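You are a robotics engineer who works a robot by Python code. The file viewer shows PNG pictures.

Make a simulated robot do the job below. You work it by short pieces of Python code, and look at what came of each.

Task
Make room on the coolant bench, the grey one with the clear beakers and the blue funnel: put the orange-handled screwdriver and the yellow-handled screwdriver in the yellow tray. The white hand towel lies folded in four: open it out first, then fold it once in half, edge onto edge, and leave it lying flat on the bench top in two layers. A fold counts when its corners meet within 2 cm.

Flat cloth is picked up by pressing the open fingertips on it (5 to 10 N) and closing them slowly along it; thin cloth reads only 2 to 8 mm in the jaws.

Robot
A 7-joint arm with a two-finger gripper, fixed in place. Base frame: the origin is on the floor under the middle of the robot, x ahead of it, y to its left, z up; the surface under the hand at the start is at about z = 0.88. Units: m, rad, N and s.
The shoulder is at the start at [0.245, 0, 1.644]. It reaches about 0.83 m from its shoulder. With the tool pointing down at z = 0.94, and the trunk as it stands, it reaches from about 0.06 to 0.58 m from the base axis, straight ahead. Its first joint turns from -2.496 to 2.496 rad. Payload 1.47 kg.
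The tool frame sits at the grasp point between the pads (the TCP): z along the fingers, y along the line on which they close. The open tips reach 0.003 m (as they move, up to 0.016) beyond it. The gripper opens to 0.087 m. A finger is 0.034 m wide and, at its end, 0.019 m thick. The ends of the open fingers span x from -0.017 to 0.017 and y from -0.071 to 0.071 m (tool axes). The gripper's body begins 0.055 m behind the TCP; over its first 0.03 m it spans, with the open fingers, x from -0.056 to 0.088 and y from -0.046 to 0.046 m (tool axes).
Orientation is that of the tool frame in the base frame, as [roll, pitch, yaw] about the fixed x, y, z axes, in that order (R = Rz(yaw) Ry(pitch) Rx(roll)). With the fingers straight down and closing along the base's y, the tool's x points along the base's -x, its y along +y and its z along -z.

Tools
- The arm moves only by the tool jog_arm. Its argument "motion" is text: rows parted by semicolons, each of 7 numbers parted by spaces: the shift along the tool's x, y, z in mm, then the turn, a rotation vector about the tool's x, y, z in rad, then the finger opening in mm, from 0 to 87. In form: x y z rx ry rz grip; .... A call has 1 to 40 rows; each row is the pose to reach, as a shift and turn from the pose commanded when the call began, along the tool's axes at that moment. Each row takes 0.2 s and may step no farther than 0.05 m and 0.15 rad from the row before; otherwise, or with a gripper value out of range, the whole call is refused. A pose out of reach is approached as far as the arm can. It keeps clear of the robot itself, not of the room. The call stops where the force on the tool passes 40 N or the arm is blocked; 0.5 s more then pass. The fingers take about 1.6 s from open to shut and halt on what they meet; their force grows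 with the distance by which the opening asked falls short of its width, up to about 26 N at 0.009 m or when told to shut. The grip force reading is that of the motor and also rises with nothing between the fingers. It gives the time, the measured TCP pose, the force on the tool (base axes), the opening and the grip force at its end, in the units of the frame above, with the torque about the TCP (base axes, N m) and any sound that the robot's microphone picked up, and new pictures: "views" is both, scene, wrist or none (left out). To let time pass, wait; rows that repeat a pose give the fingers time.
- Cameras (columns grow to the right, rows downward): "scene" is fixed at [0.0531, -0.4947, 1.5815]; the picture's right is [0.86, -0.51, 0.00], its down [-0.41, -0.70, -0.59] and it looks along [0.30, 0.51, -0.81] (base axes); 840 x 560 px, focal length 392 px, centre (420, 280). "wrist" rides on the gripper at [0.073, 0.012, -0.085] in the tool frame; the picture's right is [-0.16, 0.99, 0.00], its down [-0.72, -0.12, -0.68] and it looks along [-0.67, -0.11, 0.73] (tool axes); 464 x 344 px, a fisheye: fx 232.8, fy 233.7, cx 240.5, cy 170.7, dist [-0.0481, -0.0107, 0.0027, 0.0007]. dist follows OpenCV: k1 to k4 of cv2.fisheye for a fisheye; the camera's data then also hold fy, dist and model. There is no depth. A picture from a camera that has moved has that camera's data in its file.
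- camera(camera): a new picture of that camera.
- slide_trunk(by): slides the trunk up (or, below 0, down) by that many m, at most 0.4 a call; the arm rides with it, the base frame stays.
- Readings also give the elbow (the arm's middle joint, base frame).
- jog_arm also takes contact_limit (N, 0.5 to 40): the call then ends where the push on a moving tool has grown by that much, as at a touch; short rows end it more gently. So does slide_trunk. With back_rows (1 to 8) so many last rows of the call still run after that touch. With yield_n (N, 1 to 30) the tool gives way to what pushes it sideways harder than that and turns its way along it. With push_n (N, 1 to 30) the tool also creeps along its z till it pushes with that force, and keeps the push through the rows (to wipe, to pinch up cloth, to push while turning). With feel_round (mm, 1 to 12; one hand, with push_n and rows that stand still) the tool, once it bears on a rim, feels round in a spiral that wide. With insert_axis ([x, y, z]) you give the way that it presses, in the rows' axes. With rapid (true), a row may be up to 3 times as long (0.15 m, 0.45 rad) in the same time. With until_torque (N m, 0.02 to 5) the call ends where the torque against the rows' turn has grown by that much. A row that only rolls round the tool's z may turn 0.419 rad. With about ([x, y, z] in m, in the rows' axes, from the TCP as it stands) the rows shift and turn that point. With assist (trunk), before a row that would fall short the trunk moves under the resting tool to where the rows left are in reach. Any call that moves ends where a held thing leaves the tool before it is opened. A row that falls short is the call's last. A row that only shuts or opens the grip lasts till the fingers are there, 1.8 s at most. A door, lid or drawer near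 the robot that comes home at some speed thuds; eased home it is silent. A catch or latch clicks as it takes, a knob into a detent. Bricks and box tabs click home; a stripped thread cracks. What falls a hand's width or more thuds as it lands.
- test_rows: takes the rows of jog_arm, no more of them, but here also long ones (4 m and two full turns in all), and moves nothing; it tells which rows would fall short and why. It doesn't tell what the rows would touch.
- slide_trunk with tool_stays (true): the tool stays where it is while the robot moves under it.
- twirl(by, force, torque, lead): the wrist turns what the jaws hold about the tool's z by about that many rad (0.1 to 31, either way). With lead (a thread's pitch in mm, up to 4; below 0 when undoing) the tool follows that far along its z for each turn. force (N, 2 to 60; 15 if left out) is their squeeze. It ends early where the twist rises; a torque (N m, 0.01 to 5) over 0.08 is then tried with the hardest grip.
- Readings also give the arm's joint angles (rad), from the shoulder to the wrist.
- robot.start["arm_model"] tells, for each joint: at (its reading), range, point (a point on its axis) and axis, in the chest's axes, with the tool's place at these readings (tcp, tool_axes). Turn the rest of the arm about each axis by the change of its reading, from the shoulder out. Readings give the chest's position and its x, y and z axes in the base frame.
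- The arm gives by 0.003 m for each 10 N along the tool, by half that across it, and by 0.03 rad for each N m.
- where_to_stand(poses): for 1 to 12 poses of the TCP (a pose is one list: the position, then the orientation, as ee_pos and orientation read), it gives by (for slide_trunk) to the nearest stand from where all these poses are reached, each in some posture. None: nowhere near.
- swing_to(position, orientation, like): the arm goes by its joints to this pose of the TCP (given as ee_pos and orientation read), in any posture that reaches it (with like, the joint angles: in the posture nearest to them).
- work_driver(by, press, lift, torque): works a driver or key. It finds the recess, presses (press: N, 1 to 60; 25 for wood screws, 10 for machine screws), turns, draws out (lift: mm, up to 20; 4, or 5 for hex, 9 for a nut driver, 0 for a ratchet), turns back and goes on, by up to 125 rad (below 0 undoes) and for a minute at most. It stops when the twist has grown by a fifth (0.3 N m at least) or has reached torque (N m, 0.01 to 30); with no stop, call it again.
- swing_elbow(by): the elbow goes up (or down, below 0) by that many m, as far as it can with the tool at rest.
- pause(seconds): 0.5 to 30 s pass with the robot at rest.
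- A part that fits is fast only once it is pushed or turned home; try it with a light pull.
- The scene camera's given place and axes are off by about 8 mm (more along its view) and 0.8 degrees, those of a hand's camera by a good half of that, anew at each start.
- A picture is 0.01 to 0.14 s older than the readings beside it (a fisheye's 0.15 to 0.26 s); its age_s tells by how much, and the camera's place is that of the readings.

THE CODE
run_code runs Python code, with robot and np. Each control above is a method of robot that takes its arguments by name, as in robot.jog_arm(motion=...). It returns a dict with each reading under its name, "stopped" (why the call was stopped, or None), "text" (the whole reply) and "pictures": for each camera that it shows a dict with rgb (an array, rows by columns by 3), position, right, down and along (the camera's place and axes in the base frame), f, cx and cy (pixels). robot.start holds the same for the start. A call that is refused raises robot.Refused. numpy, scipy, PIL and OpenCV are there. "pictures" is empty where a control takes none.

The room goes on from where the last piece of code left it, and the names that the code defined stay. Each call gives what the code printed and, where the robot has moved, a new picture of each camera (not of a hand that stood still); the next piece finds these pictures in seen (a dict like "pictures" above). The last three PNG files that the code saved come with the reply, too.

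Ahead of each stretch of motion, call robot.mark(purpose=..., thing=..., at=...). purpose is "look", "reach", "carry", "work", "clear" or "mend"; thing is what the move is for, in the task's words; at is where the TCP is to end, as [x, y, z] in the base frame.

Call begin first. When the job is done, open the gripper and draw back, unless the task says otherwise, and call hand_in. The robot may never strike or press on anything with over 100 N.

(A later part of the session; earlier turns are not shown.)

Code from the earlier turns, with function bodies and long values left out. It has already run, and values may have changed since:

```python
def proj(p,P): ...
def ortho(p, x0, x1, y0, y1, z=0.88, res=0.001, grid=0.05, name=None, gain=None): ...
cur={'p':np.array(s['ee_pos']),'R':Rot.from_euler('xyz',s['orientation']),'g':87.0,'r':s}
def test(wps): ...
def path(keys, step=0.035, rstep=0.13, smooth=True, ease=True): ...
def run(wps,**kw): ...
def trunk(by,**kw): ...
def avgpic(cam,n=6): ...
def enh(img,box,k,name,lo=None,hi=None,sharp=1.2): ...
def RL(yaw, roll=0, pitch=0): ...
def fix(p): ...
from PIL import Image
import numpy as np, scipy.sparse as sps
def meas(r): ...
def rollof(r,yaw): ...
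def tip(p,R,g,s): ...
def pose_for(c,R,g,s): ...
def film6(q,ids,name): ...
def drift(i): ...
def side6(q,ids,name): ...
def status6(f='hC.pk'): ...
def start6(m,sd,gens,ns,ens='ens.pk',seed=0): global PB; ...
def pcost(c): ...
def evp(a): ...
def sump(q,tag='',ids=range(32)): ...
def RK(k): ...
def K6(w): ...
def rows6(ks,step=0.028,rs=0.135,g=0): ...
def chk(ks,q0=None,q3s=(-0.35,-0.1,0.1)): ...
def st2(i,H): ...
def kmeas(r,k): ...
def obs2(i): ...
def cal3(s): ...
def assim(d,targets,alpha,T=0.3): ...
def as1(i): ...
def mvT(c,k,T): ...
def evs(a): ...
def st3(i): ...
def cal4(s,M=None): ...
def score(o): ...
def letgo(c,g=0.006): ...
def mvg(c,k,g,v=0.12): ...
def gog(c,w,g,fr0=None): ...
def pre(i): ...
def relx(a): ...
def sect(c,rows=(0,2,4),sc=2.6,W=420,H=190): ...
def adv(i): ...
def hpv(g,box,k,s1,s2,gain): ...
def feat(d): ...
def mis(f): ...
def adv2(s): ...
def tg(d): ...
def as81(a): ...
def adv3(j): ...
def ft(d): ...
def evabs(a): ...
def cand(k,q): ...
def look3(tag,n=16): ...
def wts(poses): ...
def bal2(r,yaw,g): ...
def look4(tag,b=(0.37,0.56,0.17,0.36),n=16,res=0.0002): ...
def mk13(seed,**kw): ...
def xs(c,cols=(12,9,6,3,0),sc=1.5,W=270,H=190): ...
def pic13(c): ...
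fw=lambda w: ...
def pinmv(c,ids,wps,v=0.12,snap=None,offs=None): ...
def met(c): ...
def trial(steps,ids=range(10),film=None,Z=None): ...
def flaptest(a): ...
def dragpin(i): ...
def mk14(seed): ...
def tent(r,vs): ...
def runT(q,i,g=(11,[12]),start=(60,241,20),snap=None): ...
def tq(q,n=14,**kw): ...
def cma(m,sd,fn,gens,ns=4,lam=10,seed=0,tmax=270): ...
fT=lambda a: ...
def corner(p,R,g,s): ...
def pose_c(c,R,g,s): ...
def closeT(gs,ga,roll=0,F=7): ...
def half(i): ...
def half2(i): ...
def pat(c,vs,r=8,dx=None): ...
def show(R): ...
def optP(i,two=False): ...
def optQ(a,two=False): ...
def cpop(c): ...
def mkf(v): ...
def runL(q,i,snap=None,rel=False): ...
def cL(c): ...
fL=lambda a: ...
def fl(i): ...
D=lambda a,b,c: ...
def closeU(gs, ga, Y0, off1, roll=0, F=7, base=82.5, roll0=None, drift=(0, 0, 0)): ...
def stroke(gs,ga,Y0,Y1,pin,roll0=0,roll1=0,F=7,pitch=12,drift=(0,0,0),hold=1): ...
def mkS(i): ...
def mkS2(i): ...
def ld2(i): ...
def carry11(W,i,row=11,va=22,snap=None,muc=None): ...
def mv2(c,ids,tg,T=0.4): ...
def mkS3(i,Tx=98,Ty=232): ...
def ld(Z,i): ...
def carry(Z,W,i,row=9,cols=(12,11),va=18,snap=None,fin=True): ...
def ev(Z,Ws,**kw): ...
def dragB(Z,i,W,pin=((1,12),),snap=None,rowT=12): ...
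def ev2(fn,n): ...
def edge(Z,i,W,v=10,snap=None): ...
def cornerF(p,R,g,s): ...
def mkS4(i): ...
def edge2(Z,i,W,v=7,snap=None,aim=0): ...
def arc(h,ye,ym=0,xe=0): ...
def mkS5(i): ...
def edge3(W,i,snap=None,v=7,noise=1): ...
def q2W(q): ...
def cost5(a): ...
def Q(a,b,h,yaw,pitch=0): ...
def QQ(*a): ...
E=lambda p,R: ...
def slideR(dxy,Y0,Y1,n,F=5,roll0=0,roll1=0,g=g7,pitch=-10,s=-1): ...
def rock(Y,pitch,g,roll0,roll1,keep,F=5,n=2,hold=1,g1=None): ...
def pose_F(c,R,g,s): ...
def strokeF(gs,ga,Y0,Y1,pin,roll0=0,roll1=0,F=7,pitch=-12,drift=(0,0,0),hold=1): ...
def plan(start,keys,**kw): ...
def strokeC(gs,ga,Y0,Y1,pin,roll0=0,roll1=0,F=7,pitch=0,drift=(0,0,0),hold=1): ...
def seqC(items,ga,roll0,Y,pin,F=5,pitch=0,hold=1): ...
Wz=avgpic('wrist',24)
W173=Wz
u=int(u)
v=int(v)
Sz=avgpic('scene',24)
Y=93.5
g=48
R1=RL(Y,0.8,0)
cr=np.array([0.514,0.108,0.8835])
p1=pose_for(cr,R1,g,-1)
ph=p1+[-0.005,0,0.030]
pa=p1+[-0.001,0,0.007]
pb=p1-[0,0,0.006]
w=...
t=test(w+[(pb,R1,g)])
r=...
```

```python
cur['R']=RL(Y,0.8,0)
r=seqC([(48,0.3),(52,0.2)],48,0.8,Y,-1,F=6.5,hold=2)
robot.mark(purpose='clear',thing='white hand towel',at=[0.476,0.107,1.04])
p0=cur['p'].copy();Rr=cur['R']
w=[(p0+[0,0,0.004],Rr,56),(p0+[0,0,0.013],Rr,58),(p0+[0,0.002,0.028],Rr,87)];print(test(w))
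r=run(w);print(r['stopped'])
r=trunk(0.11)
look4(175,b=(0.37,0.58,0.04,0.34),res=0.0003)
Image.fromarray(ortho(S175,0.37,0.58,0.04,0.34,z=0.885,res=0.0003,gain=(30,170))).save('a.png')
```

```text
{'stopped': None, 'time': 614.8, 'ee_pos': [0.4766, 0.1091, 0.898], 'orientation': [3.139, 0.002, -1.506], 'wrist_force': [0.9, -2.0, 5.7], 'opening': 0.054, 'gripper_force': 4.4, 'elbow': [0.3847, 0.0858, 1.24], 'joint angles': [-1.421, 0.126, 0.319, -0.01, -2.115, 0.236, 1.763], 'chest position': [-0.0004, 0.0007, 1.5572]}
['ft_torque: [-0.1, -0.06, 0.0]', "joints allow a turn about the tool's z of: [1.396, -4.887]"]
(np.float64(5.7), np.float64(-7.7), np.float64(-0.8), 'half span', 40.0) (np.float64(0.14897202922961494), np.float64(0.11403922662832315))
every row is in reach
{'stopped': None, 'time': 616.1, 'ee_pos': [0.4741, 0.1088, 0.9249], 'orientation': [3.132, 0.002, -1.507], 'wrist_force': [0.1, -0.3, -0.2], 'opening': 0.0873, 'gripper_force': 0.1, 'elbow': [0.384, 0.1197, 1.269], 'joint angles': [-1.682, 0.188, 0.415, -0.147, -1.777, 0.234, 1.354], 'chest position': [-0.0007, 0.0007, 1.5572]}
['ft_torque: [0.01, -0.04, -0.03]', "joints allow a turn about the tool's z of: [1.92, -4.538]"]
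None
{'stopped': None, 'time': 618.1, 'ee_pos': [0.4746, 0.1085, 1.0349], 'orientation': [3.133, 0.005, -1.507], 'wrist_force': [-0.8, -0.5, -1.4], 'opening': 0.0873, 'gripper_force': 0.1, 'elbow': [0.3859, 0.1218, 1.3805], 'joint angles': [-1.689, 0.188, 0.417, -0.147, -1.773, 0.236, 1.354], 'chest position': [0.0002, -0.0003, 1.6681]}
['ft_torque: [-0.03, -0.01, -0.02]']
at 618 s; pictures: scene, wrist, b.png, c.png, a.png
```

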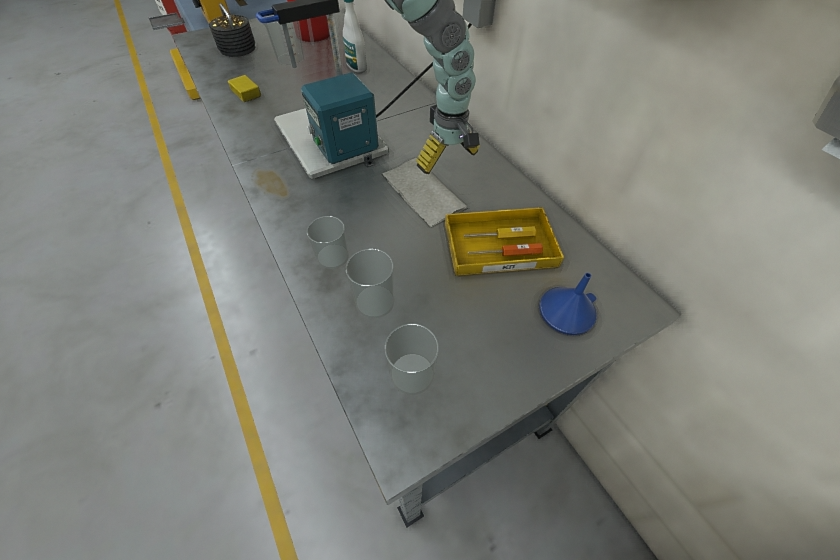

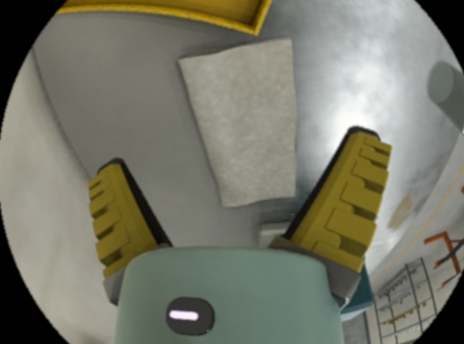

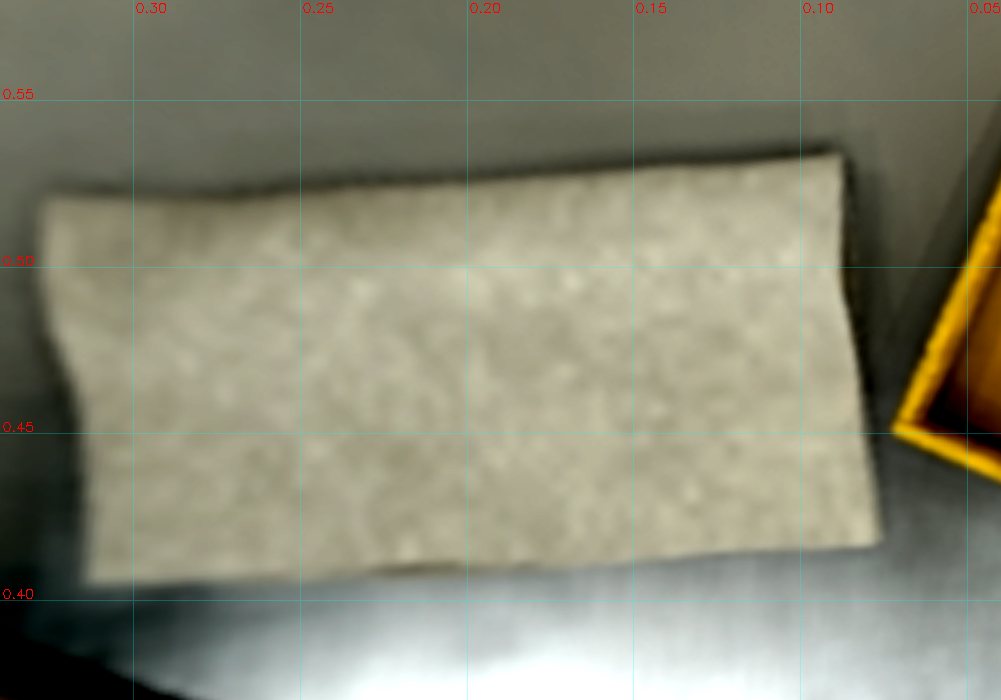

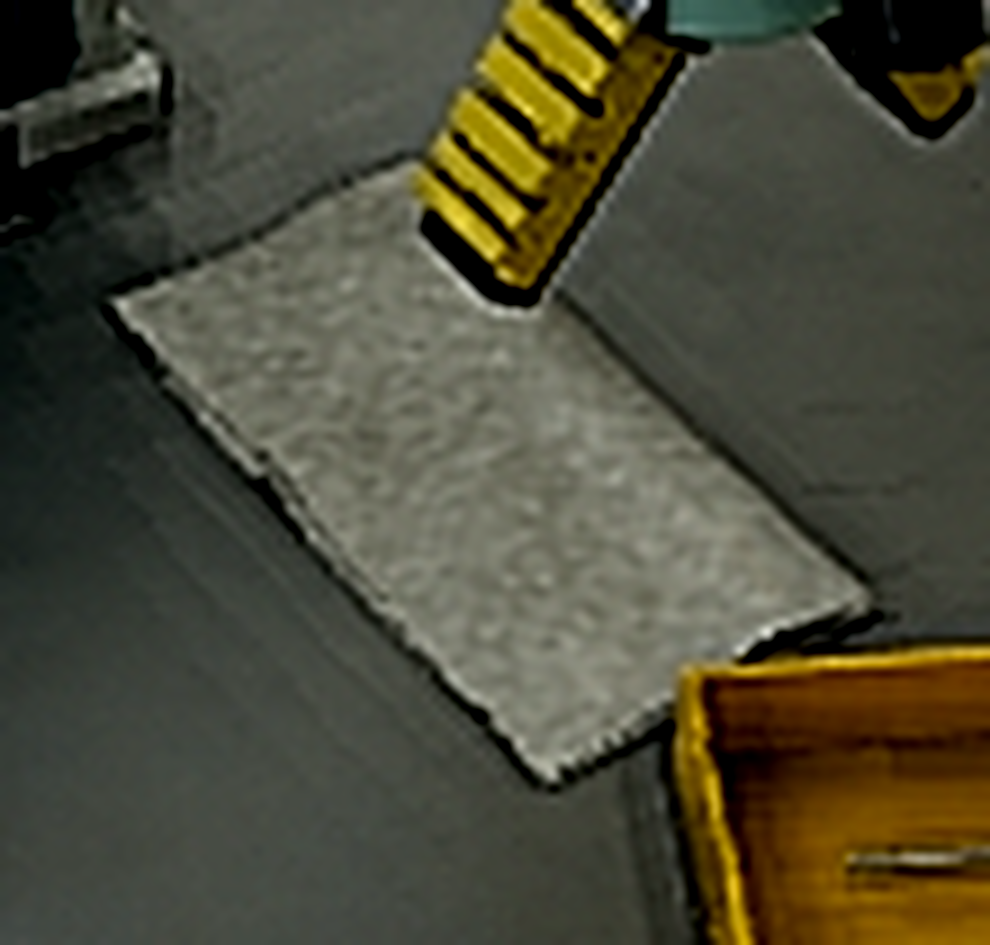

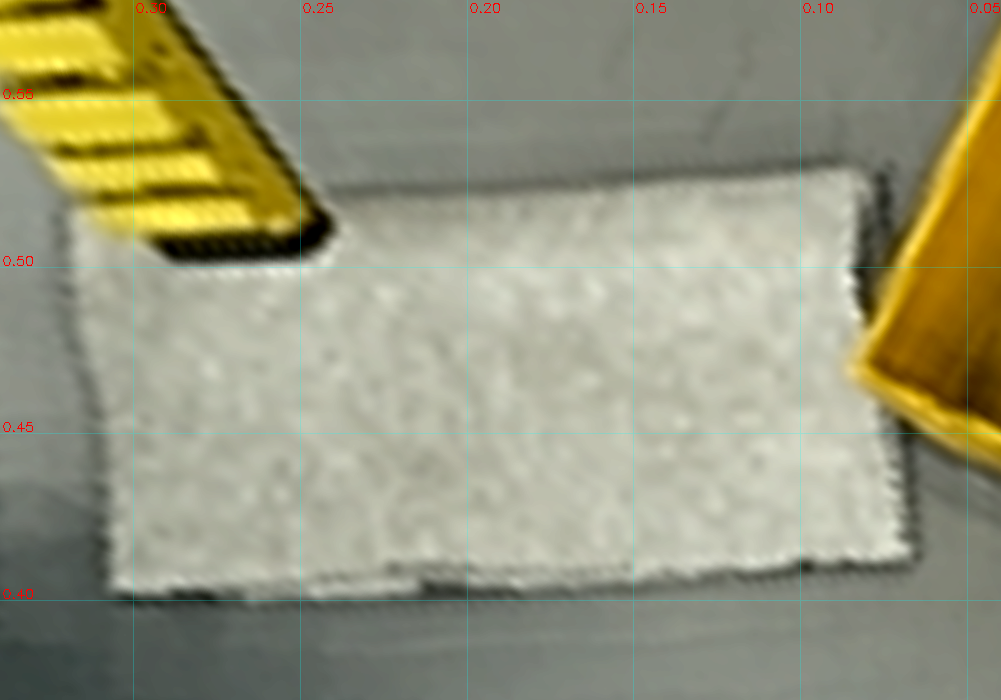

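```python
Sf=avgpic('scene',8)
a=np.asarray(robot.start['pictures']['scene']['rgb'])[0:420,200:660];b=np.clip(np.asarray(Sf['rgb']),0,255).astype(np.uint8)[0:420,200:660]
Image.fromarray(np.hstack([a.astype(np.uint8),b])).resize((1610,735),Image.LANCZOS).save('a.png')
```

```text
at 618 s; pictures: a.png
```

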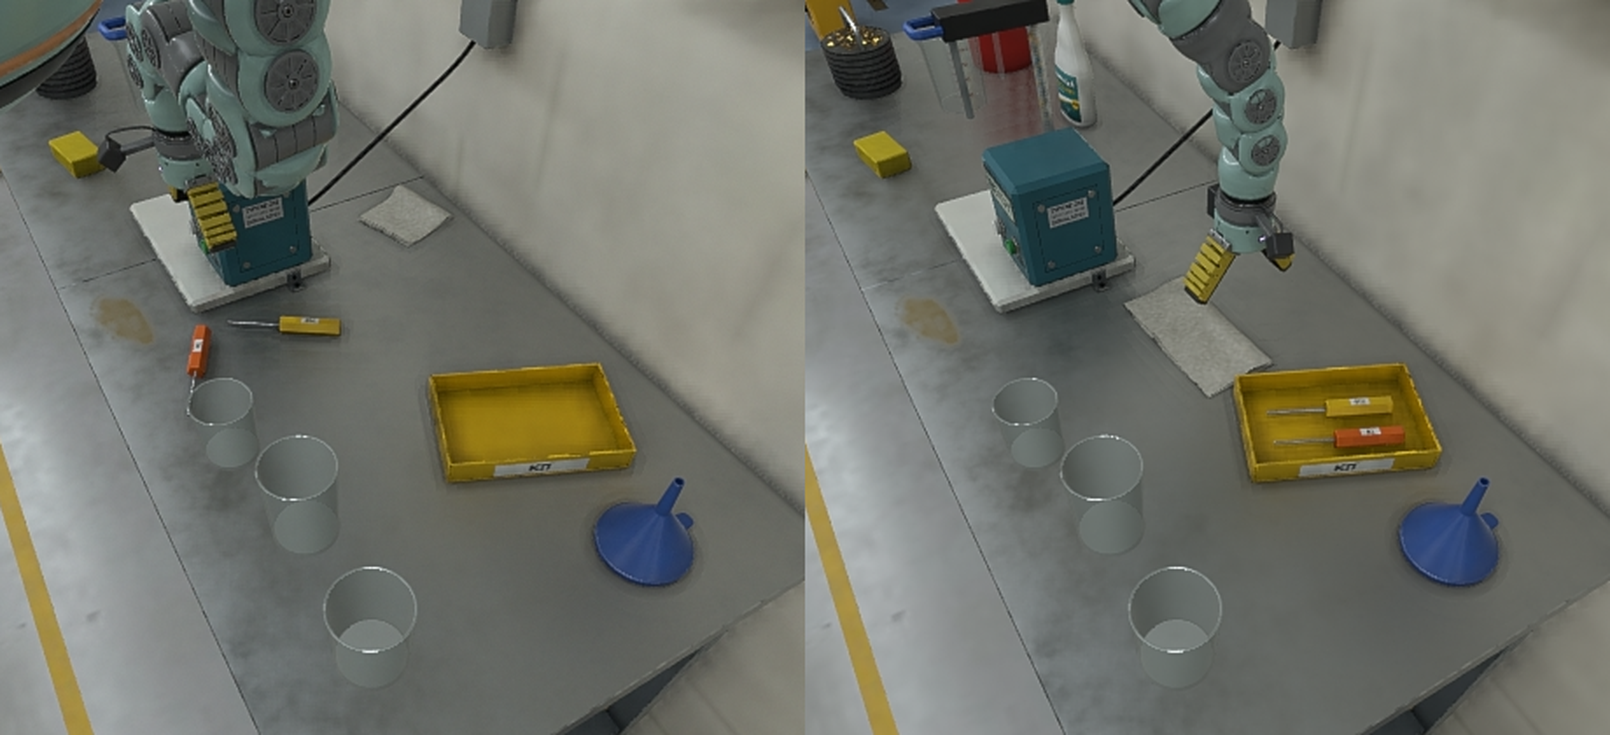

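Request:
hand_in()

```text
Handed in.
```

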